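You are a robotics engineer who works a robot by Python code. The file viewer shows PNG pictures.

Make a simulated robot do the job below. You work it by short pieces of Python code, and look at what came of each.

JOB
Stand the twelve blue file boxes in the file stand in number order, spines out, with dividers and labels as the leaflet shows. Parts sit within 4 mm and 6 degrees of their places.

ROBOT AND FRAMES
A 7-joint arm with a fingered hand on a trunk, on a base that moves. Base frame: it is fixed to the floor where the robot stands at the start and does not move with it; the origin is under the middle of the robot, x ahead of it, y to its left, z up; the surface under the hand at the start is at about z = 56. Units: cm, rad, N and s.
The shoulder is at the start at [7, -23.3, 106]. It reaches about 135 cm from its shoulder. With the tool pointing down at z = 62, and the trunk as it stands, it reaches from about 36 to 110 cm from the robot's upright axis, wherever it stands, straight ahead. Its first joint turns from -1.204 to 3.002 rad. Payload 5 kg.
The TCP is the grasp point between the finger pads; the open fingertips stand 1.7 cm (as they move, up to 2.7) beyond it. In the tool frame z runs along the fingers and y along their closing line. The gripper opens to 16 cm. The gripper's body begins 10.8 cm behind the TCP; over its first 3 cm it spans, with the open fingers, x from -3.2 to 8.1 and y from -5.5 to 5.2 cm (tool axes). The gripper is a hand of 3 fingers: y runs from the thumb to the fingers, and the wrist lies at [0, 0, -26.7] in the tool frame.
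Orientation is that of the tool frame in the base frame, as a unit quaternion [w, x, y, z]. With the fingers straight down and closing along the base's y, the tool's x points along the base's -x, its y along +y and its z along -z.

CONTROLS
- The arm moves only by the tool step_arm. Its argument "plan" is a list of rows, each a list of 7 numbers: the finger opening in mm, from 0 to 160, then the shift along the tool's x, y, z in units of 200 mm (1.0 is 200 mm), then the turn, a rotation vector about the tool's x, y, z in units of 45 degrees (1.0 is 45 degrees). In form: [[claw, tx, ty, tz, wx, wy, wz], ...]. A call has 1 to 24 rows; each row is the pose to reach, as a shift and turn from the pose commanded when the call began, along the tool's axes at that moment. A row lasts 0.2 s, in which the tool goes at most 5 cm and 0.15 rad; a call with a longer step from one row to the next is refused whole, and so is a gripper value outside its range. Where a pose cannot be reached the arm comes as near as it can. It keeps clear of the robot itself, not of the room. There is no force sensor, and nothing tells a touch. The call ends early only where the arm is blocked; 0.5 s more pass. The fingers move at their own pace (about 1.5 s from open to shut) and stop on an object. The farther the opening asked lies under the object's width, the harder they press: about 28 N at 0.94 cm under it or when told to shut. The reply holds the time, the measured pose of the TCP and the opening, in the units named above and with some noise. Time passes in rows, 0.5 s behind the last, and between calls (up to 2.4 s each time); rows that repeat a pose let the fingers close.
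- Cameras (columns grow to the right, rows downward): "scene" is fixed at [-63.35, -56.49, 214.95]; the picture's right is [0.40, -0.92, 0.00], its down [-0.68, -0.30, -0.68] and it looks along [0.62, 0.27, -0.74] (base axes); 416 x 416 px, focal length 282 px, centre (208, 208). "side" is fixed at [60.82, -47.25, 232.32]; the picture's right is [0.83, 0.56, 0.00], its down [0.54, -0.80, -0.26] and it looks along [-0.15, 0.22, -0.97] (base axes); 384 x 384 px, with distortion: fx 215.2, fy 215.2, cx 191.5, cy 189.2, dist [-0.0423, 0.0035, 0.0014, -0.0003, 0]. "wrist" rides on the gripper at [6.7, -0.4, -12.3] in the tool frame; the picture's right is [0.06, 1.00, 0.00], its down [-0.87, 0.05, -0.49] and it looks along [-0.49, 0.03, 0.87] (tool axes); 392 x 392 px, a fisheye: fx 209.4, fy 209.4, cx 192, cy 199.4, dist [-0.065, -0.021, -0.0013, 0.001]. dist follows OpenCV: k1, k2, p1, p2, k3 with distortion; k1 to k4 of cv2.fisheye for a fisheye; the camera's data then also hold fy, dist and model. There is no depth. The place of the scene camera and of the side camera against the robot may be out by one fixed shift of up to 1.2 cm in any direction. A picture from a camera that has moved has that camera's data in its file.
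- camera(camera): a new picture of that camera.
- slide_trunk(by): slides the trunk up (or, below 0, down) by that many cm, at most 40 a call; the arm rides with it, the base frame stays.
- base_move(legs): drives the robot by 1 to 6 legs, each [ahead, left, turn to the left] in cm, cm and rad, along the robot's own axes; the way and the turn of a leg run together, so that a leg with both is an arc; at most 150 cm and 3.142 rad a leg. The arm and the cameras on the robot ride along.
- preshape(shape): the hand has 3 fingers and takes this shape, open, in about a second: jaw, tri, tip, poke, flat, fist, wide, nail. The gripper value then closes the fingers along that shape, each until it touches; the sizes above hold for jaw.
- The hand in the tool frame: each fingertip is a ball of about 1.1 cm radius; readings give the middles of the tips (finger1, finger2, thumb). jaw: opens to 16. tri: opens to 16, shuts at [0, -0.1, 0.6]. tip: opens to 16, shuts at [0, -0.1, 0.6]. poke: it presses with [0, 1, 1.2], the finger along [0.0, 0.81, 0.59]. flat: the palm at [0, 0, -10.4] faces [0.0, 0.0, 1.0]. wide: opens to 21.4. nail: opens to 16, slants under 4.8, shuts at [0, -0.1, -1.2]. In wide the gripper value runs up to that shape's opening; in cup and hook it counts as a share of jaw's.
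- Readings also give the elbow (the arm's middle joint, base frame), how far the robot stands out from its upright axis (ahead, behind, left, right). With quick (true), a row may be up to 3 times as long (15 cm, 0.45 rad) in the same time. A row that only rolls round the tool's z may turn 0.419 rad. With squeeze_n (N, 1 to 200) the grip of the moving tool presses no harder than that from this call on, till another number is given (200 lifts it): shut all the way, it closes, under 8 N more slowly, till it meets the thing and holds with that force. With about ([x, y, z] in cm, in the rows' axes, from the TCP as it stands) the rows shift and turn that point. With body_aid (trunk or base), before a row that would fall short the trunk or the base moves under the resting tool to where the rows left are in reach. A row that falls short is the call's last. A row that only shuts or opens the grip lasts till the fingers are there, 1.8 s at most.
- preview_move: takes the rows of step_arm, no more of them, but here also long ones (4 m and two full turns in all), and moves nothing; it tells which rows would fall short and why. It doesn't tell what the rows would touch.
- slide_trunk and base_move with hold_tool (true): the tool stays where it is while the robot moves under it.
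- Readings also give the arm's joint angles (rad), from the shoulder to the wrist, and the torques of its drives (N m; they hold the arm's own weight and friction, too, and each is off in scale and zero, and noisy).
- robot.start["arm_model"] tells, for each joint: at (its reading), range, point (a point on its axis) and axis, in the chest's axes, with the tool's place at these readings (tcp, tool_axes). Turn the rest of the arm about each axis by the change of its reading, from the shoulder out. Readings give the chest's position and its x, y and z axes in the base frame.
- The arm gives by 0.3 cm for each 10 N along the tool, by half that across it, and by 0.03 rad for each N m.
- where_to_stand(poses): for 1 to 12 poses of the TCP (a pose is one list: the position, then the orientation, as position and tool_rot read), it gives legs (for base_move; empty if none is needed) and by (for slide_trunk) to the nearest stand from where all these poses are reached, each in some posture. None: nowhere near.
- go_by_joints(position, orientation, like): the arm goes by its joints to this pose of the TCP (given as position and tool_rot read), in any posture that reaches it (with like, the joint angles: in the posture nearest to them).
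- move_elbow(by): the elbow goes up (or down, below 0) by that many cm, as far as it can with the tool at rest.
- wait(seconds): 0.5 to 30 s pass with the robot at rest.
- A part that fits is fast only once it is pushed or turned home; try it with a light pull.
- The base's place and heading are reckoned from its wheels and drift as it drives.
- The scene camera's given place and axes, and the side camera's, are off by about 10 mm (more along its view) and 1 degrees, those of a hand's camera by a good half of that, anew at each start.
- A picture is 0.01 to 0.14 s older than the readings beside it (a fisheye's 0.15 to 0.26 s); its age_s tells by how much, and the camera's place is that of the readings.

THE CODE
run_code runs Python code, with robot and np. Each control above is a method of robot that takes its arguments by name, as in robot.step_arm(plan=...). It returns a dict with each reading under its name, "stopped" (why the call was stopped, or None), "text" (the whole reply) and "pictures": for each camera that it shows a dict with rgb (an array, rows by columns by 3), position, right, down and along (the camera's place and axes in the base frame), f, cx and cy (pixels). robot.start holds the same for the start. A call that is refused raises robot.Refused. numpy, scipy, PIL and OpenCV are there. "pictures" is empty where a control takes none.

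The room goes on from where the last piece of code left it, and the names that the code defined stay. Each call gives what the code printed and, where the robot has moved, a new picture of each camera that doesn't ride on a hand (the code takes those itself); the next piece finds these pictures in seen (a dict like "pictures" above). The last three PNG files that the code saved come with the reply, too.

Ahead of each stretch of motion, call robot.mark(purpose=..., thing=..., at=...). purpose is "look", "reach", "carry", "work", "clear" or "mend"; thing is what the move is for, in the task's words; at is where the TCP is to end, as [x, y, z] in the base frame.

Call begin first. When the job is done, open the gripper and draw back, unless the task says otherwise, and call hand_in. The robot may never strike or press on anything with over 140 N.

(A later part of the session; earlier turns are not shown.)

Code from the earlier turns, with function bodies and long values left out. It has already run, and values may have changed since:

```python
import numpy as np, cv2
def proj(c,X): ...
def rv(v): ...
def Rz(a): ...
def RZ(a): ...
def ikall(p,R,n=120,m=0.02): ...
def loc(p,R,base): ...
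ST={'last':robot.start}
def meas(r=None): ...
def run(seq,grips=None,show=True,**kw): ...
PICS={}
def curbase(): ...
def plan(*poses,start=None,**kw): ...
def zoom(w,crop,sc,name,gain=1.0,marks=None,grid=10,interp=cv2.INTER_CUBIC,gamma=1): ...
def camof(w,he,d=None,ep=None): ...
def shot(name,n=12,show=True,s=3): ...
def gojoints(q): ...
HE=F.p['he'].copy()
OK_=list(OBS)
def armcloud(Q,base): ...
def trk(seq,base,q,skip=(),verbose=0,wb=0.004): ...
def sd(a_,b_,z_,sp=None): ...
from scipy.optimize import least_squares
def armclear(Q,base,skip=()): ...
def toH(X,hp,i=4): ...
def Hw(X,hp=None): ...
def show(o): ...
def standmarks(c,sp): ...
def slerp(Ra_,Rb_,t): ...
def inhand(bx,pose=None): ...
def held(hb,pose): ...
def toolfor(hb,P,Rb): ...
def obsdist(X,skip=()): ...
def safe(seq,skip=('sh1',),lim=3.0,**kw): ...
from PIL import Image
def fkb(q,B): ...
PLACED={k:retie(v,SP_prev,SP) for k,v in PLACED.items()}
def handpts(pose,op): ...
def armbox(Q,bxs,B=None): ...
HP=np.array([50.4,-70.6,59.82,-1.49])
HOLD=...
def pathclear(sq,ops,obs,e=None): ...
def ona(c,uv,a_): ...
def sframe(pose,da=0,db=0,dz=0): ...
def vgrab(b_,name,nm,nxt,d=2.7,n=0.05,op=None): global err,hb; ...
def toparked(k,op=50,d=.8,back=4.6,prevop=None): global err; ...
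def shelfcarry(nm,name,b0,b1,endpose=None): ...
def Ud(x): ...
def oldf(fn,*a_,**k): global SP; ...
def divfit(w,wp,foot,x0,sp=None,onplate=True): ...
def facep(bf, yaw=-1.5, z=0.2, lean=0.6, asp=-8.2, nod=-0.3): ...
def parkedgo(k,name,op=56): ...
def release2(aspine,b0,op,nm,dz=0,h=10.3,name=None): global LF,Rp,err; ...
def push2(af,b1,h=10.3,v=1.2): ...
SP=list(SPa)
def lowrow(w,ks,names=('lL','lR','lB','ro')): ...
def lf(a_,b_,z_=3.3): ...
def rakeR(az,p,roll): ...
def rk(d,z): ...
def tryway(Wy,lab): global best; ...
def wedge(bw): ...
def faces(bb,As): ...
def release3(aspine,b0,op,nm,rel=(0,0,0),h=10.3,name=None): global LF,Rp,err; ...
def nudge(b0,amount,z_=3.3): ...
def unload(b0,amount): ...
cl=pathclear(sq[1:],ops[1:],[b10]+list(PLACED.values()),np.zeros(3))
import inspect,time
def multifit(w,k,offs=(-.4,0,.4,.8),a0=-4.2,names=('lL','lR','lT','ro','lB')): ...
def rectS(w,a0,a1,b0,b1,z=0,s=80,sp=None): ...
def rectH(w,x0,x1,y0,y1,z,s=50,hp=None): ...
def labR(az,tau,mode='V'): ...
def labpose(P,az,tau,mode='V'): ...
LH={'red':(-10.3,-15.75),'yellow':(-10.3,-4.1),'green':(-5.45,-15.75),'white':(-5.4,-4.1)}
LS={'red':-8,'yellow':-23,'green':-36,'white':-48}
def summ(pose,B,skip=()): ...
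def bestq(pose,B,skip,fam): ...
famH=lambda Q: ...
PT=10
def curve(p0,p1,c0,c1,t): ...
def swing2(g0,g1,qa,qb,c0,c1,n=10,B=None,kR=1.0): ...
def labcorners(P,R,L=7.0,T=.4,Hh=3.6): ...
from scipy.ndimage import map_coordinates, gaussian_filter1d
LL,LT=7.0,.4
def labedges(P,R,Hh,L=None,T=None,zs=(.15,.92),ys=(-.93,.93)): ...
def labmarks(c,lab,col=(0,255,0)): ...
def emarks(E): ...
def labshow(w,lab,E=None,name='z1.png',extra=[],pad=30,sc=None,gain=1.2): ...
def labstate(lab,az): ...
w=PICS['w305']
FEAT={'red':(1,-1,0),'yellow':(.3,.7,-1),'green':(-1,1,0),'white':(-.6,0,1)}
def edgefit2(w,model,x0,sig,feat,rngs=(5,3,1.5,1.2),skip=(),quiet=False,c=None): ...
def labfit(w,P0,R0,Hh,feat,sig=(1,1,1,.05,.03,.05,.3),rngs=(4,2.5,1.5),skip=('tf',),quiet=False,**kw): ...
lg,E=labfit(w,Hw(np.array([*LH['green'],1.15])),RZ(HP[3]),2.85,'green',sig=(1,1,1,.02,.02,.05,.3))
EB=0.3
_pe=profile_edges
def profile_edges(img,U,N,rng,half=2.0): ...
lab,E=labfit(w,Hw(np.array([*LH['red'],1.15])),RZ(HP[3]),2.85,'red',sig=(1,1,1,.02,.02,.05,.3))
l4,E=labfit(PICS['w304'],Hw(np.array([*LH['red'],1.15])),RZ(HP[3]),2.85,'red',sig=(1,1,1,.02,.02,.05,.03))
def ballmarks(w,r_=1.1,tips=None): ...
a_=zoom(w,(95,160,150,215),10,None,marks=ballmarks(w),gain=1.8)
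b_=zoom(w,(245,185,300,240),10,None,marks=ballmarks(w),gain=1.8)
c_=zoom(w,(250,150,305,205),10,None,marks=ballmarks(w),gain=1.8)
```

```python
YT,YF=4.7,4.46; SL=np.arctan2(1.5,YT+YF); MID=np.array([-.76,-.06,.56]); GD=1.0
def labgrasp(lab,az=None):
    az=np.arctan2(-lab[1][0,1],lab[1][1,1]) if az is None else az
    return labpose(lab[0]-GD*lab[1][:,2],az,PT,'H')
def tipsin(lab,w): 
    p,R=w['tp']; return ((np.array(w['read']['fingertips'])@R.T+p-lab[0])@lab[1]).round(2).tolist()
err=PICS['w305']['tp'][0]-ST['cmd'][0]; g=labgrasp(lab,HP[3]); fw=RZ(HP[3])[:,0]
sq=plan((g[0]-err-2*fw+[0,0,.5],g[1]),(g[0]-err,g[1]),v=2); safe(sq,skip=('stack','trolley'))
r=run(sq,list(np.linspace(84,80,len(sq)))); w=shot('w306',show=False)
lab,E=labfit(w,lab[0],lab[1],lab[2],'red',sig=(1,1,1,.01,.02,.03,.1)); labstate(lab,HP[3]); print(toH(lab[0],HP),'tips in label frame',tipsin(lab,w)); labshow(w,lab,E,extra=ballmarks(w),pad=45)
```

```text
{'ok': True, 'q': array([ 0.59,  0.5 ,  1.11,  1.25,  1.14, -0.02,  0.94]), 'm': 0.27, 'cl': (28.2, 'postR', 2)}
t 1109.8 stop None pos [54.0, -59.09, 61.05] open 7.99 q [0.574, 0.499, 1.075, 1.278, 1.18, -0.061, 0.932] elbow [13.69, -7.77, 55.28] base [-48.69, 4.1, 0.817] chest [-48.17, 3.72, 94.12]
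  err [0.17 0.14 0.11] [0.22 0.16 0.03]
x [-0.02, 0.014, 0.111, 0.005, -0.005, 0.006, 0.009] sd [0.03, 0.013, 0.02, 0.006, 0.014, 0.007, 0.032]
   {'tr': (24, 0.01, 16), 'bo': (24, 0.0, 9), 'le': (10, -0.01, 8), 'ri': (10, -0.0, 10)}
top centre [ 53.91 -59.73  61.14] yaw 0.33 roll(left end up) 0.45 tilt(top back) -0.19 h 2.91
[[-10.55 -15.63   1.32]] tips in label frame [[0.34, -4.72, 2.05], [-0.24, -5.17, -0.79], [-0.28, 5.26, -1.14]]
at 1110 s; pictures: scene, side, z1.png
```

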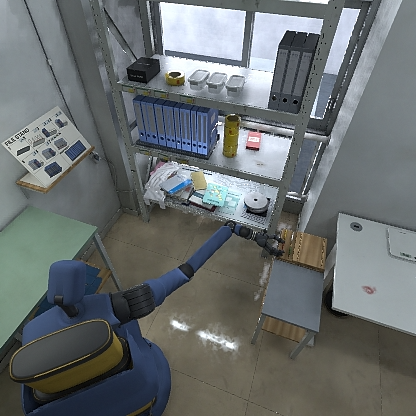

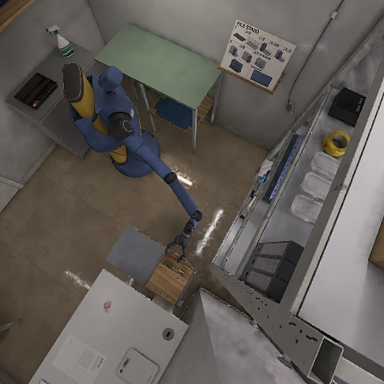

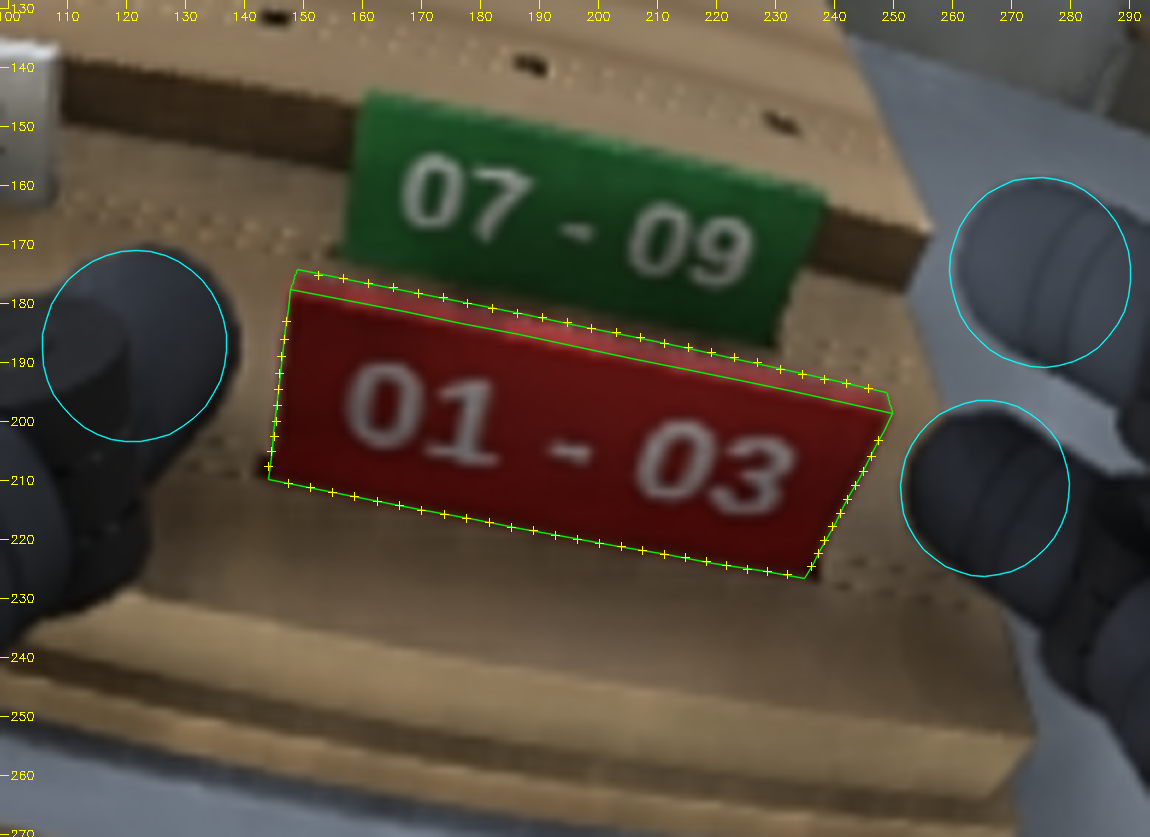

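```python
p_=(ST['cmd'][0]+fw*.27,ST['cmd'][1]); r=run([p_],76); w=shot('w307',show=False)
lab,E=labfit(w,lab[0],lab[1],lab[2],'red',sig=(1,1,1,.01,.02,.03,.1)); labstate(lab,HP[3]); print(toH(lab[0],HP),'tips in label frame',tipsin(lab,w)); labshow(w,lab,E,extra=ballmarks(w),pad=45)
```

```text
t 1110.4 stop None pos [53.98, -59.44, 60.88] open 7.43 q [0.572, 0.503, 1.079, 1.278, 1.176, -0.063, 0.932] elbow [13.53, -7.9, 55.23] base [-48.7, 4.1, 0.815] chest [-48.17, 3.71, 94.12]
  err [ 0.13  0.06 -0.06] [0.29 0.1  0.08]
x [-0.082, 0.002, -0.028, 0.006, 0.009, 0.004, -0.037] sd [0.029, 0.013, 0.02, 0.006, 0.014, 0.007, 0.031]
   {'tr': (24, 0.01, 16), 'bo': (24, 0.01, 10), 'le': (10, 0.01, 8), 'ri': (10, -0.0, 10)}
top centre [ 53.9  -59.65  61.11] yaw 0.56 roll(left end up) 0.78 tilt(top back) 0.31 h 2.87
[[-10.64 -15.63   1.29]] tips in label frame [[0.63, -4.38, 2.03], [0.14, -4.91, -0.95], [0.12, 4.83, -1.17]]
at 1110 s; pictures: scene, side, z1.png
```

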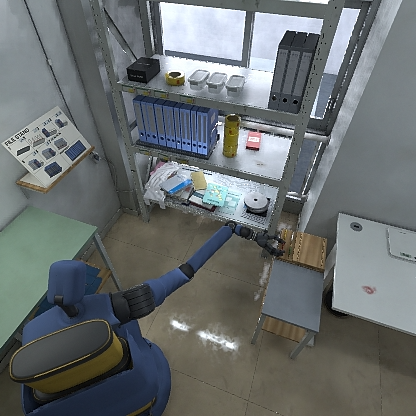

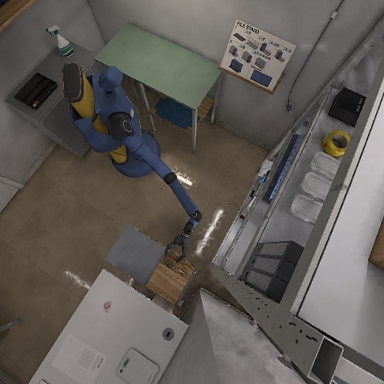

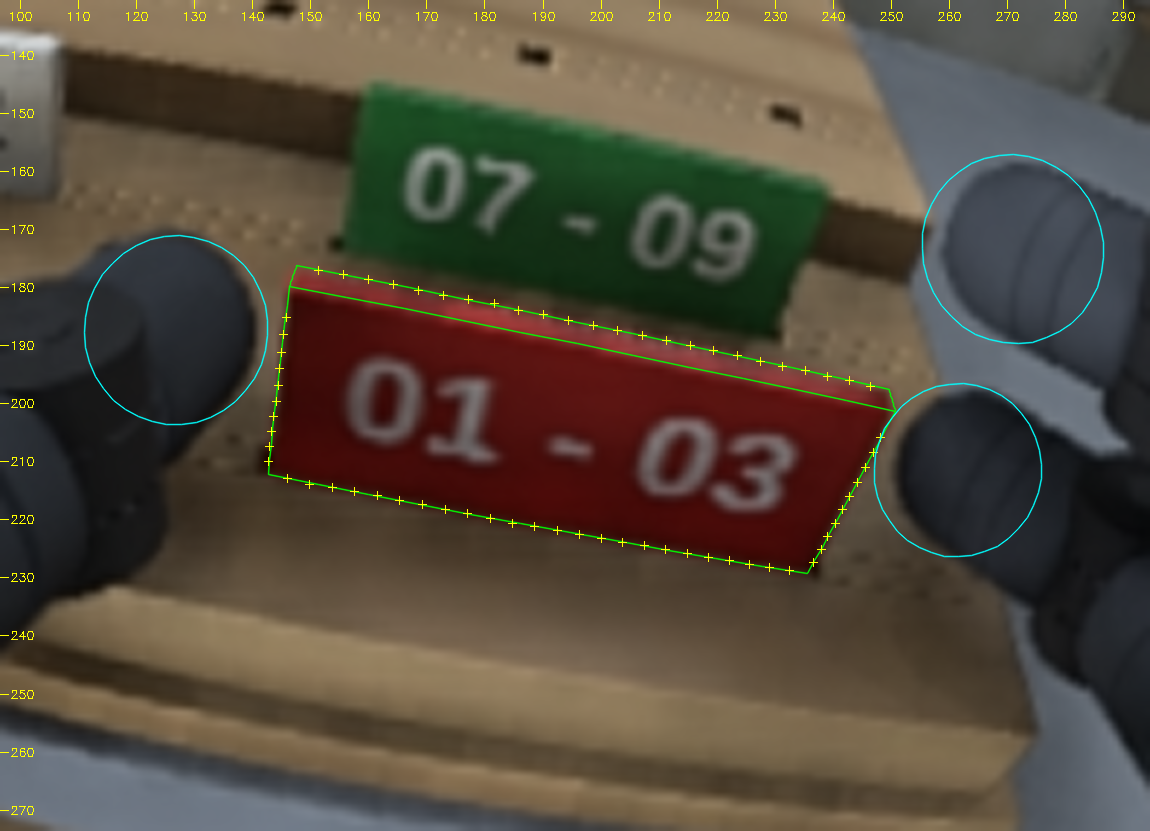

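```python
p_=(ST['cmd'][0]-fw*.1,ST['cmd'][1]); r=run([p_,p_,p_],[72,63,63]); w=shot('w308',show=False)
lab,E=labfit(w,lab[0],lab[1],lab[2],'red',sig=(1,1,1,.01,.05,.03,.1),zs=(.55,.95)); labstate(lab,HP[3]); print(toH(lab[0],HP),'tips in label frame',tipsin(lab,w),r['fingertips']); labshow(w,lab,E,extra=ballmarks(w),pad=45)
```

```text
t 1111.9 stop None pos [53.92, -59.46, 60.75] open 6.2 q [0.572, 0.501, 1.079, 1.276, 1.176, -0.063, 0.934] elbow [13.42, -7.8, 55.25] base [-48.69, 4.1, 0.815] chest [-48.16, 3.71, 94.12]
  err [ 0.08 -0.06 -0.19] [0.29 0.1  0.08]
x [0.102, -0.223, -0.009, 0.011, 0.017, 0.008, -0.048] sd [0.072, 0.02, 0.044, 0.007, 0.031, 0.009, 0.053]
   {'tr': (24, -0.04, 16), 'bo': (24, 0.01, 9), 'le': (9, -0.04, 9), 'ri': (10, -0.05, 10)}
top centre [ 53.69 -59.77  61.1 ] yaw 1.02 roll(left end up) 1.39 tilt(top back) 1.31 h 2.82
[[-10.53 -15.85   1.28]] tips in label frame [[0.61, -3.16, 1.68], [0.18, -4.29, -1.1], [0.12, 4.59, -1.21]] [[1.47, 3.79, 0.7], [-1.5, 4.38, 0.73], [0.01, -4.37, 0.51]]
at 1112 s; pictures: scene, side, z1.png
```

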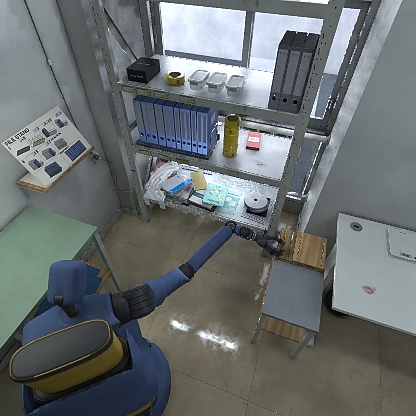

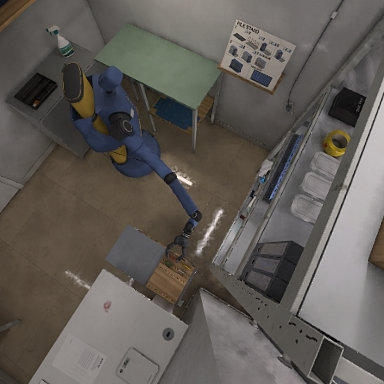

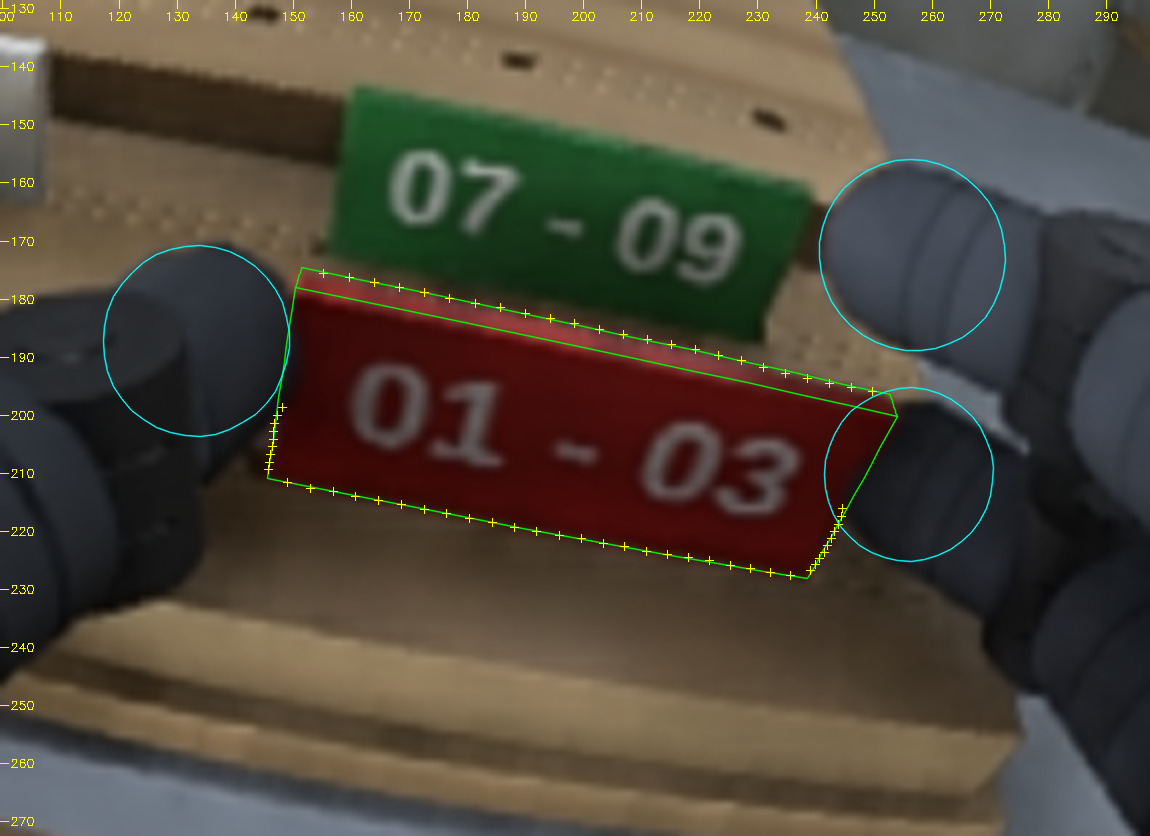

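```python
p0=ST['cmd']; lf_=RZ(HP[3])[:,1]
sq=[(p0[0]+[0,0,.6]+.04*lf_,p0[1]),(p0[0]+[0,0,1.5]+.06*lf_,p0[1]),(p0[0]+[0,0,2.8]-.3*fw,p0[1]),(p0[0]+[0,0,4]-1.5*fw,p0[1])]
robot.mark(purpose='carry',thing='red label 01 - 03',at=[float(x) for x in labpose(sd(-6.4,-8,1.9,SP),SP[3],PT,'H')[0]])
hl=inhand(lab,w['tp']); r=run(sq); w=shot('w309',show=False); l0=held(hl,w['tp'])
zoom(w,(100,130,300,280),6,'z2.png',gain=1.5,marks=labmarks(camof(w,HE),l0)); print(r['fingertips'])
```

```text
t 1113.2 stop None pos [53.92, -57.86, 64.89] open 6.42 q [0.606, 0.503, 1.045, 1.333, 1.204, -0.072, 0.859] elbow [14.75, -6.75, 56.17] base [-48.7, 4.1, 0.815] chest [-48.17, 3.72, 94.12]
  err [ 0.2   0.05 -0.05] [0.35 0.15 0.14]
[[1.56, 4.09, 0.62], [-1.53, 4.42, 0.62], [-0.01, -4.45, 0.46]]
at 1113 s; pictures: scene, side, z2.png
```

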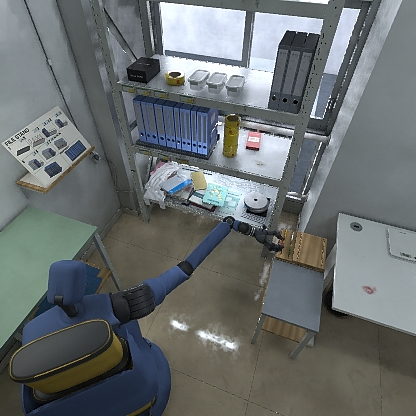

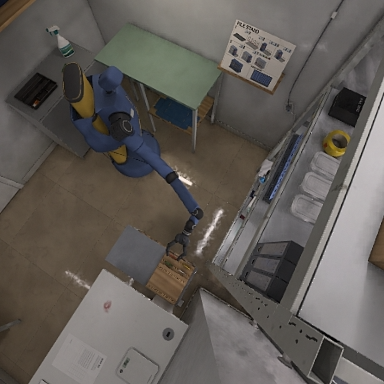

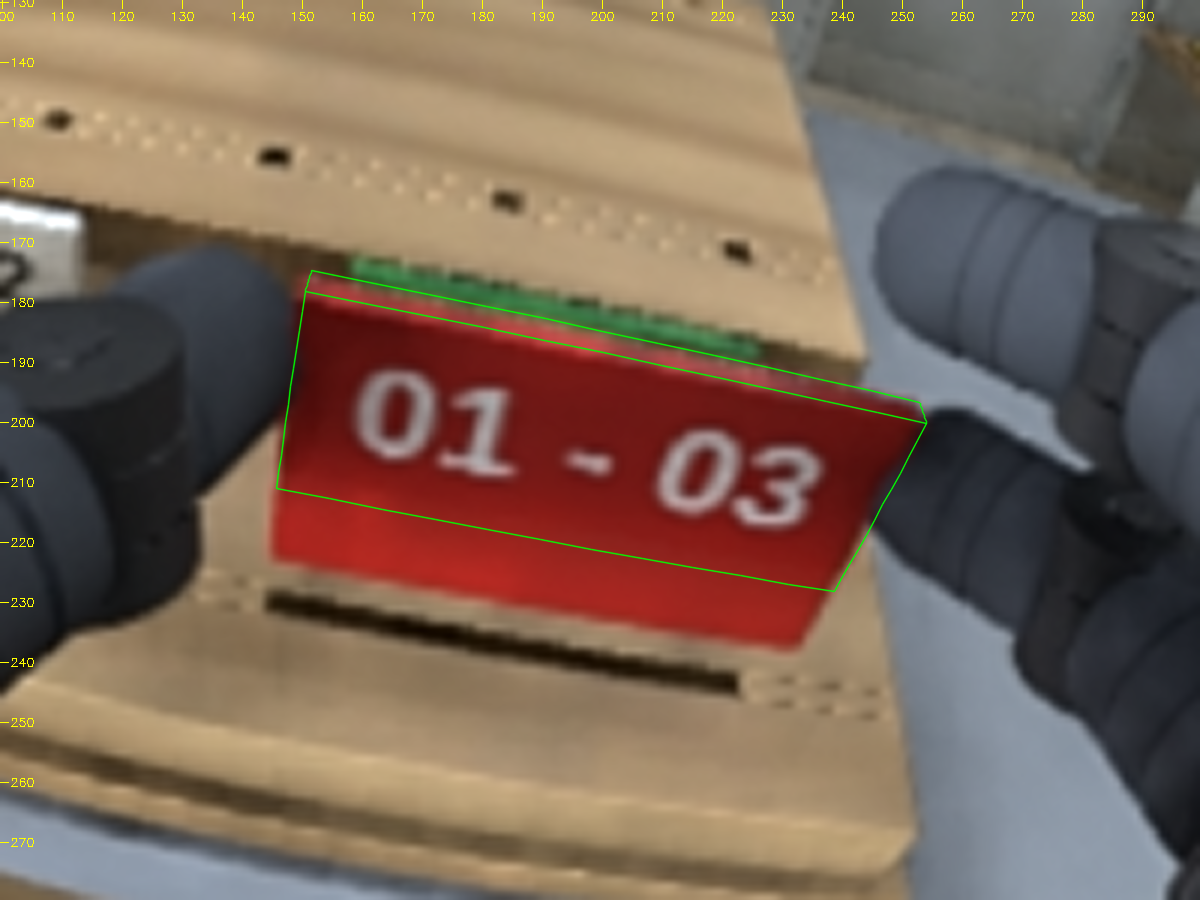

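```python
def labedges(P,R,Hh,L=None,T=None,hs=None,zs=(.15,.92),ys=(-.93,.93),yb=None):
    L=L or LL; T=T or LT; t=np.linspace(ys[0],ys[1],24)*L/2; h=-np.linspace(zs[0],zs[1],10)*Hh if hs is None else -np.array(hs); o=np.ones(24); q=np.ones(len(h))
    tb=t if yb is None else np.linspace(yb[0],yb[1],24)*L/2
    M={'tr':np.c_[o*T/2,t,0*o],'tf':np.c_[-o*T/2,t,0*o],'bo':np.c_[-o*T/2,tb,-o*Hh],'le':np.c_[-q*T/2,q*L/2,h],'ri':np.c_[-q*T/2,-q*L/2,h]}
    return {k:X@R.T+P for k,X in M.items()}
HS=[.15,.25,.35,2.0,2.25,2.5,2.75,3.0,3.25,3.5,3.7]
for sh,st in ((.3,.1),(.001,.1),(.3,.001)):
    lab,E=labfit(w,l0[0],l0[1],4.0,'red',sig=(.3,.3,.3,.05,st,.05,sh),hs=HS); labstate(lab,HP[3]); print(tipsin(lab,w))
lab,E=labfit(w,l0[0],l0[1],4.0,'red',sig=(.3,.3,.3,.05,.1,.05,.001),hs=HS); labshow(w,lab,E,extra=ballmarks(w),pad=30,gain=1.5)
# holder slot size
c=camof(w,HE)
def slotedges(P,az,L,W,n=24,fr=(-.93,.93)):
    t=np.linspace(fr[0],fr[1],n)*L/2; o=np.ones(n); s=np.array([-.12,0,.12]); q=np.ones(3); R=RZ(az)
    M={'bk':np.c_[o*W/2,t,0*o],'fr':np.c_[-o*W/2,t,0*o],'le':np.c_[s,q*L/2,0*q],'ri':np.c_[s,-q*L/2,0*q]}
    return {k:X@R.T+P for k,X in M.items()}
P0=Hw(np.array([-10.53,-15.74,-1.58])); EB=0
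x,E2=edgefit2(w,lambda x:slotedges(P0+RZ(HP[3])@x[:3],HP[3]+x[3],x[4],x[5]),[0,0,0,0,7.2,.5],np.array([1,1,.001,.05,.5,.3]),(-1/3,-1/3,-1/3),rngs=(3,2,1.5)); EB=.3
```

```text
x [-0.061, 0.091, 0.006, -0.015, -0.029, -0.01, 0.128] sd [0.028, 0.012, 0.018, 0.004, 0.012, 0.005, 0.044]
   {'tr': (21, -0.0, 28), 'bo': (24, -0.01, 20), 'le': (11, 0.02, 13), 'ri': (11, -0.04, 14)}
top centre [ 53.73 -58.19  65.24] yaw 0.41 roll(left end up) 0.51 tilt(top back) -0.29 h 4.13
[[0.7, -3.55, 1.76], [0.14, -4.4, -1.18], [0.04, 4.6, -1.18]]
x [-0.003, 0.076, -0.028, -0.009, 0.007, -0.004, 0.0] sd [0.034, 0.015, 0.022, 0.005, 0.005, 0.006, 0.001]
   {'tr': (21, -0.01, 28), 'bo': (24, -0.03, 20), 'le': (11, 0.06, 13), 'ri': (11, 0.11, 14)}
top centre [ 53.72 -58.25  65.2 ] yaw 0.81 roll(left end up) 0.86 tilt(top back) 1.79 h 4.00
[[0.55, -3.53, 1.83], [0.1, -4.39, -1.12], [0.06, 4.61, -1.17]]
x [-0.005, 0.08, -0.026, -0.012, -0.0, -0.007, 0.032] sd [0.025, 0.014, 0.017, 0.005, 0.001, 0.006, 0.014]
   {'tr': (21, 0.01, 28), 'bo': (24, -0.01, 20), 'le': (11, 0.03, 13), 'ri': (11, 0.08, 14)}
top centre [ 53.72 -58.25  65.2 ] yaw 0.64 roll(left end up) 0.72 tilt(top back) 1.38 h 4.03
[[0.58, -3.53, 1.82], [0.1, -4.4, -1.13], [0.04, 4.6, -1.16]]
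x [-0.003, 0.076, -0.028, -0.009, 0.007, -0.004, 0.0] sd [0.034, 0.015, 0.022, 0.005, 0.005, 0.006, 0.001]
   {'tr': (21, -0.01, 28), 'bo': (24, -0.03, 20), 'le': (11, 0.06, 13), 'ri': (11, 0.11, 14)}
x [-0.01, 0.045, 0.0, -0.008, 7.483, 0.464] sd [0.006, 0.012, 0.001, 0.003, 0.025, 0.011]
   {'bk': (24, -0.01, 27), 'fr': (24, -0.0, 26), 'le': (3, 0.01, 21), 'ri': (3, 0.03, 30)}
at 1113 s; pictures: z1.png
```

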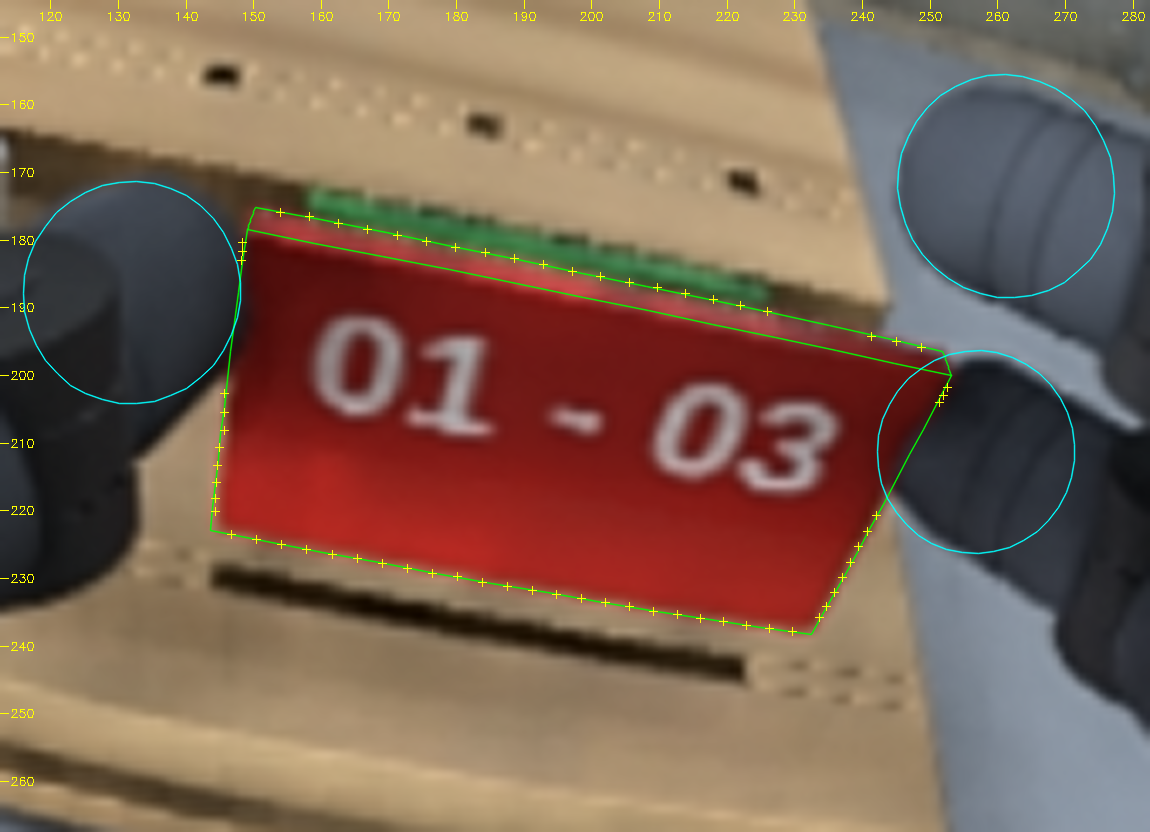

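```python
LHH=4.0; hl=inhand(lab,w['tp'])
EB=0
for nm,bc in (('w286',-48),('w285',-48)):
    P0=sd(-6.55,bc,0,SP); x,E2=edgefit2(PICS[nm],lambda x:slotedges(P0+RZ(SP[3])@x[:3],SP[3]+x[3],x[4],x[5],fr=(-.93,.93) if nm=='w286' else (-.93,-.4)),[0,0,0,0,7.1,.5],np.array([1,1,.001,.05,.5,.3]),(-1/3,-1/3,-1/3),rngs=(3,2,1.5))
EB=.3
Lc=sd(-6.4,-8,0,SP); rows=[]
for nm,w_ in PICS.items():
    try: c=camof(w_,HE)
    except Exception: continue
    for k_,bc in LS.items():
        Lc=sd(-6.4,bc,0,SP); d=np.linalg.norm(np.array(c['position'])-Lc); uv=proj(c,Lc)[0]
        if d<24 and abs(uv[0]-192)<45 and uv[1]<355: rows.append((k_,round(d,1),nm,uv.round().tolist()))
print(rows)
```

```text
x [-0.071, -0.094, -0.0, -0.008, 7.11, 0.448] sd [0.008, 0.012, 0.001, 0.004, 0.023, 0.015]
   {'bk': (24, 0.01, 15), 'fr': (24, -0.03, 19), 'le': (3, 0.02, 8), 'ri': (3, -0.05, 13)}
x [-0.068, 0.114, -0.0, -0.006, 7.038, 0.488] sd [0.036, 0.011, 0.001, 0.015, 0.023, 0.018]
   {'bk': (24, -0.01, 21), 'fr': (24, 0.01, 20), 'le': (3, -0.0, 7), 'ri': (3, -0.02, 10)}
[('red', np.float64(23.7), 'w122', [236.0, 274.0]), ('red', np.float64(16.4), 'w130', [197.0, 347.0]), ('red', np.float64(17.1), 'w132', [207.0, 345.0]), ('white', np.float64(15.9), 'w169', [185.0, 340.0]), ('white', np.float64(21.1), 'w170', [179.0, 311.0]), ('yellow', np.float64(19.1), 'w189', [180.0, 333.0]), ('yellow', np.float64(15.5), 'w190', [195.0, 344.0]), ('yellow', np.float64(16.7), 'w191', [204.0, 343.0]), ('green', np.float64(15.5), 'w197', [188.0, 345.0]), ('green', np.float64(20.9), 'w198', [187.0, 315.0]), ('yellow', np.float64(16.6), 'w213', [152.0, 342.0]), ('green', np.float64(17.7), 'w214', [184.0, 329.0]), ('green', np.float64(16.2), 'w215', [186.0, 340.0]), ('green', np.float64(16.5), 'w221', [206.0, 343.0]), ('green',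 np.float64(18.1), 'w222', [214.0, 337.0]), ('green', np.float64(18.1), 'w223', [214.0, 337.0]), ('green', np.float64(17.5), 'w226', [167.0, 327.0]), ('green', np.float64(17.5), 'w227', [167.0, 327.0]), ('green', np.float64(15.7), 'w228', [167.0, 342.0]), ('green', np.float64(20.1), 'w229', [170.0, 314.0]), ('green', np.float64(18.8), 'w230', [167.0, 321.0]), ('white', np.float64(23.2), 'w233', [227.0, 297.0]), ('white', np.float64(16.9), 'w234', [166.0, 329.0]), ('white', np.float64(15.8), 'w235', [162.0, 342.0]), ('white', np.float64(15.3), 'w238', [177.0, 348.0]), ('white', np.float64(22.9), 'w239', [189.0, 295.0]), ('green', np.float64(14.9), 'w244', [202.0, 351.0]), ('green', np.float64(14.8), 'w245', [200.0, 351.0]), ('green', np.float64(14.8), 'w246', [200.0, 351.0]), ('green', np.float64(14.7), 'w247', [196.0, 352.0]), ('green', np.float64(19.5), 'w248', [200.0, 324.0]), ('green', np.float64(17.2), 'w249', [199.0, 335.0]), ('green', np.float64(15.9), 'w250', [199.0, 346.0]), ('yellow', np.float64(16.9), 'w251', [160.0, 238.0]), ('yellow', np.float64(14.7), 'w252', [152.0, 253.0]), ('yellow', np.float64(14.9), 'w254', [196.0, 258.0]), ('red', np.float64(14.9), 'w256', [213.0, 258.0]), ('green', np.float64(19.9), 'w268', [160.0, 322.0]), ('green', np.float64(15.9), 'w269', [153.0, 346.0]), ('green', np.float64(14.9), 'w270', [159.0, 257.0]), ('green', np.float64(15.1), 'w271', [153.0, 255.0]), ('green', np.float64(15.0), 'w272', [216.0, 261.0]), ('green', np.float64(15.1), 'w273', [208.0, 258.0]), ('white', np.float64(17.5), 'w274', [165.0, 327.0]), ('white', np.float64(15.9), 'w275', [165.0, 343.0]), ('white', np.float64(21.5), 'w277', [237.0, 318.0]), ('white', np.float64(15.1), 'w283', [189.0, 354.0]), ('white', np.float64(19.5), 'w284', [196.0, 325.0]), ('white',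 np.float64(17.6), 'w285', [205.0, 336.0]), ('white', np.float64(16.1), 'w286', [206.0, 347.0]), ('white', np.float64(19.7), 'w295', [162.0, 324.0]), ('white', np.float64(17.6), 'w296', [154.0, 332.0]), ('white', np.float64(16.0), 'w297', [150.0, 344.0]), ('white', np.float64(15.9), 'w298', [232.0, 253.0]), ('white', np.float64(15.1), 'w299', [218.0, 257.0]), ('green', np.float64(16.2), 'w300', [228.0, 252.0]), ('green', np.float64(15.0), 'w301', [217.0, 259.0]), ('green', np.float64(15.0), 'w302', [213.0, 258.0]), ('green', np.float64(15.1), 'w303', [209.0, 258.0])]
at 1113 s; pictures: none, as the robot has not moved
```

```python
def labR_s(roll=0,tilt_=0,yaw=0): return Rz(SP[3]+np.radians(yaw))@rv(np.array([np.radians(roll),0,0]))@rv(np.array([0,np.radians(tilt_),0]))
def labat(a_,b_,z_,roll=0,tilt_=0,yaw=0,y0=0):  # point y0 (to the left) of the label's bottom mid-line at (a,b,z)
    R=labR_s(roll,tilt_,yaw); return toolfor(hl,sd(a_,b_,z_,SP)-R@np.array([0,y0,-LHH]),R)
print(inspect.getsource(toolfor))
def toslot(bc,q3=.1,c0=(-2,26,12),c1=(-22,-6,3),roll=-4):
    e0=meas()[0]-ST['cmd'][0]; g1=labat(-7.2,bc,2.0,roll=roll); qa=np.array(ST['last']['joint angles'])
    Q=ikall(*loc(*g1,curbase()),n=100,m=.05); Q=Q[famH(Q)]; qb=Q[np.abs(Q[:,2]-q3).argmin()]
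    Wy=swing2(ST['cmd'],g1,qa,qb,c0,c1,kR=0); sq=plan(*Wy); o=safe(sq,skip=('stack','trolley','sh1')); print(len(sq),qb.round(2)); print(o['Q'][::5].round(2))
    pathclear(sq,63,list(PLACED.values())+HOLD[:2],np.zeros(3)); print('arm-box',armbox(o['Q'],list(PLACED.values())),'sh1',min(armclear(q,curbase(),('stack','trolley'))[0][0] for q in o['Q']))
    print([obsdist(np.vstack([handpts(p_,63)[0],labcorners(*held(hl,p_)[:2],LL,LT,LHH)]),('stack','trolley')) for p_ in sq[::3]+[sq[-1]]]); return sq
sq=toslot(-8)
```

```text
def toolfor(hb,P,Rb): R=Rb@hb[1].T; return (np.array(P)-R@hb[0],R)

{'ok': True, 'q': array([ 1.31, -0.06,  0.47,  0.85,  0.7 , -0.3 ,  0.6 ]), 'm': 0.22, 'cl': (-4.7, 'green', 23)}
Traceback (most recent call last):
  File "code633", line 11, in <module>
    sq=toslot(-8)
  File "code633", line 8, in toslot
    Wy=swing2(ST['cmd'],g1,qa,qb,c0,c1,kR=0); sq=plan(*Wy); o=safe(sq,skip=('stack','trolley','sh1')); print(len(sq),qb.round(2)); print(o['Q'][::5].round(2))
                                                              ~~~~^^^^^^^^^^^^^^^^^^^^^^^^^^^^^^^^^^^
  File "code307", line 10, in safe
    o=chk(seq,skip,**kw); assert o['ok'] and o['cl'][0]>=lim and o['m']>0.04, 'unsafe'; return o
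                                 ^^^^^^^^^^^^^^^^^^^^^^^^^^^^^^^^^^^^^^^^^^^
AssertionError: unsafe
at 1113 s; pictures: none, as the robot has not moved
```

```python
g1=labat(-7.2,-8,2.0,roll=-4)
for z in (94,106,118):
    Bb=(-48.7,4.1,.815,z); Q=ikall(*loc(*g1,Bb),n=100,m=.03); Q=Q[(Q[:,1]<1.4)&(np.abs(Q[:,2])<1.3)]; Q=Q[np.argsort(Q[:,2])]; c_,k=armclear(Q,Bb,('sh1',)); print(z)
    for j in range(0,len(Q),max(1,len(Q)//9)): print('  ',Q[j].round(2),round(c_[j],1),OK_[k[j]],armcloud(Q[j][None],Bb)[0][0,3].round())
for n in ['w122','w130','w132','w256','w254']: r_=PICS[n]['read']; print(n,r_['joint angles'],r_['elbow'],r_['chest position'])
```

```text
94
   [ 1.54  0.61 -1.3   0.94 -0.19 -1.08  2.81] 9.9 postL [27.  8. 94.]
   [ 1.48  0.6  -1.17  0.94 -0.04 -1.1   2.6 ] 9.9 postL [27.  9. 91.]
   [ 1.42  0.57 -1.06  0.94  0.1  -1.09  2.39] 9.9 postL [26. 10. 89.]
   [ 1.36  0.53 -0.94  0.93  0.25 -1.07  2.18] 9.9 postL [25. 12. 86.]
   [ 1.32  0.48 -0.81  0.92  0.4  -1.03  1.96] 9.9 postL [24. 14. 84.]
   [ 1.28  0.4  -0.64  0.89  0.55 -0.96  1.7 ] 9.9 postL [22. 17. 82.]
   [ 1.24  0.27 -0.35  0.85  0.7  -0.79  1.35] 9.9 postL [19. 22. 80.]
   [ 1.37 -0.13  0.69  0.87  0.64 -0.19  0.42] -3.0 green [ 7. 37. 86.]
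   [ 1.48 -0.22  1.06  0.9   0.49 -0.04  0.12] -4.6 green [ 4. 40. 91.]
106
   [ 1.39  0.61 -1.28  0.95  0.04 -1.07  2.68] 9.9 postL [27.  8. 99.]
   [ 1.33  0.59 -1.17  0.95  0.16 -1.06  2.51] 9.9 postL [26.  9. 96.]
   [ 1.28  0.56 -1.05  0.94  0.28 -1.03  2.33] 9.9 postL [25. 10. 94.]
   [ 1.23  0.52 -0.93  0.92  0.4  -1.    2.14] 9.9 postL [24. 11. 92.]
   [ 1.18  0.46 -0.77  0.9   0.52 -0.93  1.92] 9.9 postL [22. 14. 89.]
   [ 1.14  0.36 -0.54  0.88  0.64 -0.82  1.63] 9.9 postL [20. 17. 87.]
   [ 1.15 -0.01  0.32  0.87  0.67 -0.32  0.82] 2.8 green [ 9. 31. 87.]
   [ 1.23 -0.14  0.7   0.9   0.55 -0.14  0.5 ] -3.1 green [ 6. 36. 90.]
   [ 1.32 -0.21  0.98  0.92  0.43 -0.05  0.27] -1.2 green [ 3. 39. 94.]
   [ 1.4  -0.26  1.22  0.93  0.31  0.02  0.07] 2.7 green [ 2. 41. 98.]
118
   [ 1.27  0.57 -1.29  0.88  0.22 -1.    2.63] 9.9 postL [ 25.   9. 104.]
   [ 1.22  0.55 -1.19  0.87  0.31 -0.98  2.48] 9.9 postL [ 24.  10. 103.]
   [ 1.18  0.52 -1.07  0.86  0.4  -0.94  2.33] 9.9 postL [ 23.  11. 100.]
   [ 1.13  0.48 -0.94  0.84  0.49 -0.89  2.16] 9.9 postL [22. 12. 98.]
   [ 1.08  0.42 -0.76  0.82  0.58 -0.81  1.95] 9.9 postL [20. 14. 96.]
   [ 1.03  0.3  -0.44  0.8   0.67 -0.64  1.62] 9.9 postL [17. 18. 93.]
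   [ 1.05  0.    0.32  0.82  0.61 -0.22  0.93] 4.9 green [ 8. 29. 93.]
   [ 1.1  -0.09  0.59  0.84  0.52 -0.11  0.7 ] 2.6 green [ 6. 33. 95.]
   [ 1.15 -0.15  0.8   0.85  0.43 -0.03  0.52] 3.0 green [ 4. 35. 98.]
   [ 1.2  -0.19  0.99  0.87  0.34  0.02  0.36] 4.7 green [  3.  37. 100.]
   [ 1.26 -0.22  1.16  0.88  0.25  0.06  0.22] 7.1 green [  3.  38. 103.]
w122 [1.066, -0.009, 0.143, 1.213, 0.873, -0.37, 0.96] [15.37, 34.77, 76.1] [-37.59, 2.46, 99.99]
w130 [0.918, 0.195, 0.012, 1.063, 0.653, 0.314, 1.375] [21.23, 24.27, 69.48] [-37.45, 2.59, 99.92]
w132 [0.913, 0.194, 0.014, 1.107, 0.625, 0.208, 1.356] [21.05, 24.27, 69.68] [-37.57, 2.48, 100.1]
w256 [1.065, 0.12, -0.03, 0.468, 0.653, 0.298, 1.669] [12.65, 25.06, 94.43] [-48.17, 4.2, 118.1]
w254 [0.773, 0.297, -0.023, 0.97, 0.562, 0.038, 1.669] [12.37, 10.98, 82.19] [-48.11, 4.03, 117.98]
at 1113 s; pictures: none, as the robot has not moved
```

```python
qa=np.array(ST['last']['joint angles']); Bb=curbase()
def swing3(g0,g1,c0,c1,pw=1.0,dip=0,rl=0,n=12):
    out=[]
    for t in np.linspace(0,1,n+1)[1:]:
        tr=1-(1-t)**pw if pw>=1 else t**(1/pw); R_=slerp(g0[1],g1[1],tr); bump=4*t*(1-t)
        R_=R_@rv(np.array([0,-np.radians(dip)*bump,0]))@Rz(np.radians(rl)*bump)
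        out.append((curve(g0[0],g1[0],np.array(c0,float),np.array(c1,float),t),R_))
    return out
for pw,dip,rl,c0,c1 in [(1,0,0,(-2,26,12),(-22,-6,3)),(2,0,0,(-2,20,12),(-22,-6,3)),(3,0,0,(-2,20,12),(-22,-6,3)),(2,20,0,(-2,20,12),(-22,-6,3)),(2,-20,0,(-2,20,12),(-22,-6,3)),(2,0,25,(-2,20,12),(-22,-6,3)),(2,0,-25,(-2,20,12),(-22,-6,3)),(2,0,0,(-2,12,25),(-22,-16,3)),(2,0,0,(-10,15,15),(-30,-20,3))]:
    sq=plan(*swing3(ST['cmd'],g1,c0,c1,pw,dip,rl)); o=trk(sq,Bb,qa,('stack','trolley')); print(pw,dip,rl,c0,c1,len(sq),show(o))
for back in (10,18):
    gq=labat(-6.4-back,-8-back*.6,4.0,roll=-4); Q=ikall(*loc(*gq,Bb),n=100,m=.05); Q=Q[famH(Q)]; qb=Q[np.abs(Q[:,2]+.4).argmin()]; print(qb.round(2))
    for t in np.linspace(0,1,9):
        q=qa+(qb-qa)*t; p_=fkb(q,Bb); print('  ',p_[0].round(),obsdist(handpts(p_,63)[0],('stack',)),[round(float(x[0]),1) for x in armclear(q,Bb,('stack',))])
```

```text
1 0 0 (-2, 26, 12) (-22, -6, 3) 29 {'ok': True, 'q': array([ 1.31, -0.06,  0.47,  0.85,  0.7 , -0.3 ,  0.6 ]), 'm': 0.22, 'cl': (-4.7, 'green', 23)}
2 0 0 (-2, 20, 12) (-22, -6, 3) 29 {'ok': True, 'q': array([ 1.29, -0.01,  0.32,  0.85,  0.73, -0.38,  0.72]), 'm': 0.31, 'cl': (-0.4, 'green', 24)}
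3 0 0 (-2, 20, 12) (-22, -6, 3) 30 {'ok': True, 'q': array([ 1.27,  0.03,  0.22,  0.84,  0.74, -0.44,  0.81]), 'm': 0.31, 'cl': (1.5, 'green', 26)}
2 20 0 (-2, 20, 12) (-22, -6, 3) 29 {'ok': True, 'q': array([ 1.35, -0.11,  0.63,  0.87,  0.66, -0.22,  0.47]), 'm': 0.15, 'cl': (-6.5, 'green', 18)}
2 -20 0 (-2, 20, 12) (-22, -6, 3) 30 {'ok': True, 'q': array([ 1.27,  0.03,  0.22,  0.84,  0.74, -0.44,  0.81]), 'm': 0.31, 'cl': (4.4, 'green', 28)}
2 0 25 (-2, 20, 12) (-22, -6, 3) 29 {'ok': True, 'q': array([ 1.27,  0.03,  0.22,  0.84,  0.74, -0.44,  0.81]), 'm': 0.29, 'cl': (-0.5, 'green', 24)}
2 0 -25 (-2, 20, 12) (-22, -6, 3) 30 {'ok': True, 'q': array([ 1.3 , -0.04,  0.4 ,  0.85,  0.71, -0.34,  0.66]), 'm': 0.29, 'cl': (-1.4, 'green', 26)}
2 0 0 (-2, 12, 25) (-22, -16, 3) 30 {'ok': True, 'q': array([ 1.29, -0.01,  0.32,  0.85,  0.73, -0.38,  0.72]), 'm': 0.31, 'cl': (0.2, 'green', 26)}
2 0 0 (-10, 15, 15) (-30, -20, 3) 30 {'ok': True, 'q': array([ 1.27,  0.03,  0.22,  0.84,  0.74, -0.44,  0.81]), 'm': 0.29, 'cl': (-0.3, 'green', 25)}
[ 1.11  0.4  -0.44  1.27  0.9  -1.06  1.2 ]
   [ 53. -57.  66.] (3.7, 'trolley') [9.8, 8.0]
   [ 64. -46.  71.] (11.5, 'trolley') [20.6, 8.0]
   [ 72. -33.  77.] (10.2, 'sh1') [14.2, 1.0]
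   [ 78. -19.  82.] (1.9, 'sh1') [9.4, 1.0]
   [81. -5. 88.] (0.0, 'sh1') [7.0, 1.0]
   [81. 10. 92.] (0.4, 'sh1') [6.8, 1.0]
   [79. 24. 96.] (3.1, 'sh1') [9.2, 1.0]
   [75. 37. 99.] (6.2, 'sh1') [13.0, 1.0]
   [ 70.  48. 100.] (8.9, 'sh1') [17.4, 1.0]
[ 1.01  0.38 -0.38  1.53  1.23 -1.1   0.81]
   [ 53. -57.  66.] (3.7, 'trolley') [9.8, 8.0]
   [ 62. -47.  71.] (11.1, 'trolley') [20.1, 8.0]
   [ 68. -36.  76.] (13.9, 'sh1') [17.4, 1.0]
   [ 73. -23.  82.] (7.3, 'sh1') [13.9, 1.0]
   [ 75. -10.  87.] (4.0, 'sh1') [12.3, 1.0]
   [75.  4. 91.] (3.2, 'sh1') [12.6, 1.0]
   [73. 18. 95.] (5.5, 'sh1') [15.3, 1.0]
   [69. 31. 98.] (10.0, 'sh1') [19.5, 1.0]
   [ 63.  42. 100.] (15.4, 'sh1') [17.9, 14.0]
at 1113 s; pictures: none, as the robot has not moved
```

```python
gq=labat(-27,-24,4.0,roll=-4); Q=ikall(*loc(*gq,Bb),n=200,m=.05); Q=Q[famH(Q)]; print(Q[np.argsort(Q[:,2])][::8].round(2)); qb=Q[np.abs(Q[:,2]+.45).argmin()]; print(qb.round(2))
for t in np.linspace(0,1,9):
    q=qa+(qb-qa)*t; p_=fkb(q,Bb); print('  ',p_[0].round(),obsdist(handpts(p_,63)[0],('stack',)),[round(float(x[0]),1) for x in armclear(q,Bb,('stack',))])
sq=plan(labat(-17,-13,3.4,roll=-4),labat(-10,-8.4,2.5,roll=-4),g1,start=gq); o=trk(sq,Bb,qb,('sh1',)); print(show(o)); print(o['Q'].round(2))
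```

```text
[[ 1.14  0.85 -0.89  1.71  0.92 -1.49  1.58]
 [ 1.14  0.86 -0.89  1.71  0.86 -1.49  1.64]
 [ 1.14  0.82 -0.89  1.69  1.04 -1.48  1.46]
 [ 1.14  0.81 -0.88  1.69  1.08 -1.47  1.41]
 [ 1.14  0.8  -0.87  1.68  1.13 -1.47  1.36]
 [ 1.14  0.89 -0.87  1.74  0.57 -1.5   1.92]
 [ 1.13  0.78 -0.85  1.67  1.2  -1.45  1.27]
 [ 1.13  0.91 -0.84  1.75  0.39 -1.5   2.08]
 [ 1.13  0.91 -0.83  1.75  0.3  -1.51  2.16]
 [ 1.12  0.75 -0.82  1.66  1.27 -1.43  1.17]
 [ 1.13  0.92 -0.81  1.76  0.11 -1.51  2.33]
 [ 1.14  0.92 -0.79  1.76  0.01 -1.51  2.42]
 [ 1.1   0.72 -0.78  1.66  1.32 -1.41  1.09]
 [ 1.15  0.93 -0.77  1.75 -0.21 -1.51  2.61]
 [ 1.16  0.93 -0.76  1.75 -0.33 -1.5   2.71]
 [ 1.17  0.92 -0.76  1.75 -0.42 -1.5   2.79]
 [ 1.17  0.92 -0.76  1.74 -0.48 -1.5   2.84]
 [ 0.98  0.48 -0.41  1.65  1.36 -1.19  0.71]
 [ 0.94  0.23 -0.1   1.67  1.25 -0.99  0.49]
 [ 0.96  0.04  0.11  1.68  1.13 -0.84  0.34]
 [ 1.01 -0.12  0.31  1.7   1.01 -0.73  0.21]
 [ 1.08 -0.26  0.5   1.71  0.89 -0.63  0.09]]
[ 1.    0.53 -0.48  1.65  1.38 -1.23  0.77]
   [ 53. -57.  66.] (3.7, 'trolley') [9.8, 8.0]
   [ 61. -48.  73.] (12.1, 'trolley') [20.4, 8.0]
   [ 67. -37.  79.] (14.1, 'sh1') [18.3, 1.0]
   [ 71. -25.  86.] (9.0, 'sh1') [15.6, 1.0]
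   [ 73. -12.  91.] (6.3, 'sh1') [14.6, 1.0]
   [73.  1. 96.] (6.9, 'sh1') [16.0, 1.0]
   [70. 14. 99.] (10.0, 'sh1') [19.0, 1.0]
   [ 66.  26. 100.] (13.5, 'sh1') [22.9, 1.0]
   [ 61.  37. 100.] (17.8, 'sh1') [20.4, 14.0]
{'ok': True, 'q': array([ 1.24,  0.29, -0.38,  0.86,  0.69, -0.81,  1.38]), 'm': 0.16, 'cl': (9.9, 'postL', 7)}
[[ 1.    0.47 -0.43  1.61  1.3  -1.18  0.79]
 [ 1.04  0.5  -0.52  1.51  1.17 -1.2   1.  ]
 [ 1.06  0.44 -0.48  1.41  1.05 -1.13  1.09]
 [ 1.1   0.4  -0.46  1.3   0.95 -1.07  1.17]
 [ 1.14  0.35 -0.43  1.17  0.86 -0.99  1.24]
 [ 1.19  0.32 -0.42  1.02  0.77 -0.92  1.32]
 [ 1.22  0.29 -0.39  0.91  0.71 -0.85  1.36]
 [ 1.24  0.29 -0.38  0.86  0.69 -0.81  1.38]]
at 1113 s; pictures: none, as the robot has not moved
```

```python
for a_,b_,y_ in ((-25,-22,14),(-26,-28,10),(-24,-18,18)):
    gq=labat(a_,b_,4.0,roll=-4,yaw=y_); Q=ikall(*loc(*gq,Bb),n=200,m=.05); Q=Q[famH(Q)]; qb=Q[np.abs(Q[:,2]+.35).argmin()]; print(qb.round(2))
    print([(obsdist(handpts(fkb(qa+(qb-qa)*t,Bb),63)[0],('stack','trolley'))[0],round(float(armclear(qa+(qb-qa)*t,Bb,('stack',))[0][0]),1)) for t in np.linspace(0,1,9)])
    sq=plan(labat(-16,(b_-8)/2+2,3.4,roll=-4,yaw=y_*.45),labat(-10,-8.4,2.5,roll=-4,yaw=1),g1,start=gq); o=trk(sq,Bb,qb,('sh1',)); print(show(o),len(sq))
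```

```text
[ 0.91  0.79 -0.35  1.75 -0.2  -1.25  2.26]
[(26.9, 9.8), (16.7, 20.6), (7.9, 14.7), (10.2, 12.8), (11.5, 15.6), (14.3, 18.8), (17.9, 21.2), (15.9, 23.0), (15.4, 25.2)]
{'ok': True, 'q': array([ 1.37,  0.54, -0.96,  0.94,  0.23, -1.08,  2.22]), 'm': 0.76, 'cl': (9.9, 'postL', 6)} 7
[ 0.89  0.9  -0.35  1.81 -0.36 -1.3   2.49]
[(26.9, 9.8), (16.7, 20.6), (9.2, 15.1), (13.7, 15.2), (13.1, 19.0), (15.4, 20.5), (18.2, 22.9), (17.4, 24.8), (16.5, 26.3)]
{'ok': True, 'q': array([ 1.42,  0.57, -1.06,  0.94,  0.1 , -1.09,  2.41]), 'm': 0.52, 'cl': (9.9, 'postL', 7)} 8
[ 0.93  0.73 -0.35  1.69 -0.23 -1.18  2.23]
[(26.9, 9.8), (16.5, 20.3), (7.1, 14.0), (8.5, 11.5), (10.3, 13.8), (13.9, 17.1), (16.9, 19.6), (14.9, 21.6), (14.3, 24.0)]
{'ok': True, 'q': array([ 1.37,  0.54, -0.96,  0.94,  0.23, -1.08,  2.22]), 'm': 0.78, 'cl': (9.9, 'postL', 5)} 6
at 1113 s; pictures: none, as the robot has not moved
```

```python
gq=labat(-25,-22,4.0,roll=-4,yaw=14); Q=ikall(*loc(*gq,Bb),n=200,m=.05); Q=Q[famH(Q)]; qb=Q[(np.abs(Q[:,4]-.55)+.3*np.abs(Q[:,2]+.35)).argmin()]; print(qb.round(2))
cl=[(obsdist(handpts(fkb(qa+(qb-qa)*t,Bb),63)[0],('stack','trolley'))[0],round(float(armclear(qa+(qb-qa)*t,Bb,('stack',))[0][0]),1)) for t in np.linspace(0,1,13)]; print(cl); assert min(min(cl))>6 and min(x[1] for x in cl)>6
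r=gojoints(qb)
e_=meas()[0]-ST['cmd'][0]
g1=labat(-7.4,-8,2.2,roll=-4)
sq=plan(labat(-16,-13,3.4,roll=-4,yaw=6),labat(-10,-8.6,2.6,roll=-4,yaw=1),g1); safe(sq); pathclear(sq,63,list(PLACED.values()),np.zeros(3))
w=shot('w310',show=False); c=camof(w,HE); zoom(w,(0,0,392,392),2.6,'z1.png',marks=labmarks(c,held(hl,w['tp']))+standmarks(c,SP),gain=1.3,grid=20)
```

```text
[ 0.85  0.34 -0.02  1.73  0.55 -1.19  1.08]
[(26.9, 9.8), (21.7, 15.4), (17.3, 21.5), (13.4, 18.0), (8.3, 15.3), (5.1, 13.5), (3.2, 12.5), (2.4, 12.3), (3.2, 13.1), (5.7, 15.1), (8.8, 17.8), (11.8, 21.2), (15.4, 21.3)]
Traceback (most recent call last):
  File "code638", line 2, in <module>
    cl=[(obsdist(handpts(fkb(qa+(qb-qa)*t,Bb),63)[0],('stack','trolley'))[0],round(float(armclear(qa+(qb-qa)*t,Bb,('stack',))[0][0]),1)) for t in np.linspace(0,1,13)]; print(cl); assert min(min(cl))>6 and min(x[1] for x in cl)>6
                                                                                                                                                                                          ^^^^^^^^^^^^^^^^^^^^^^^^^^^^^^^^^^^^^^^^^^
AssertionError
at 1113 s; pictures: none, as the robot has not moved
```

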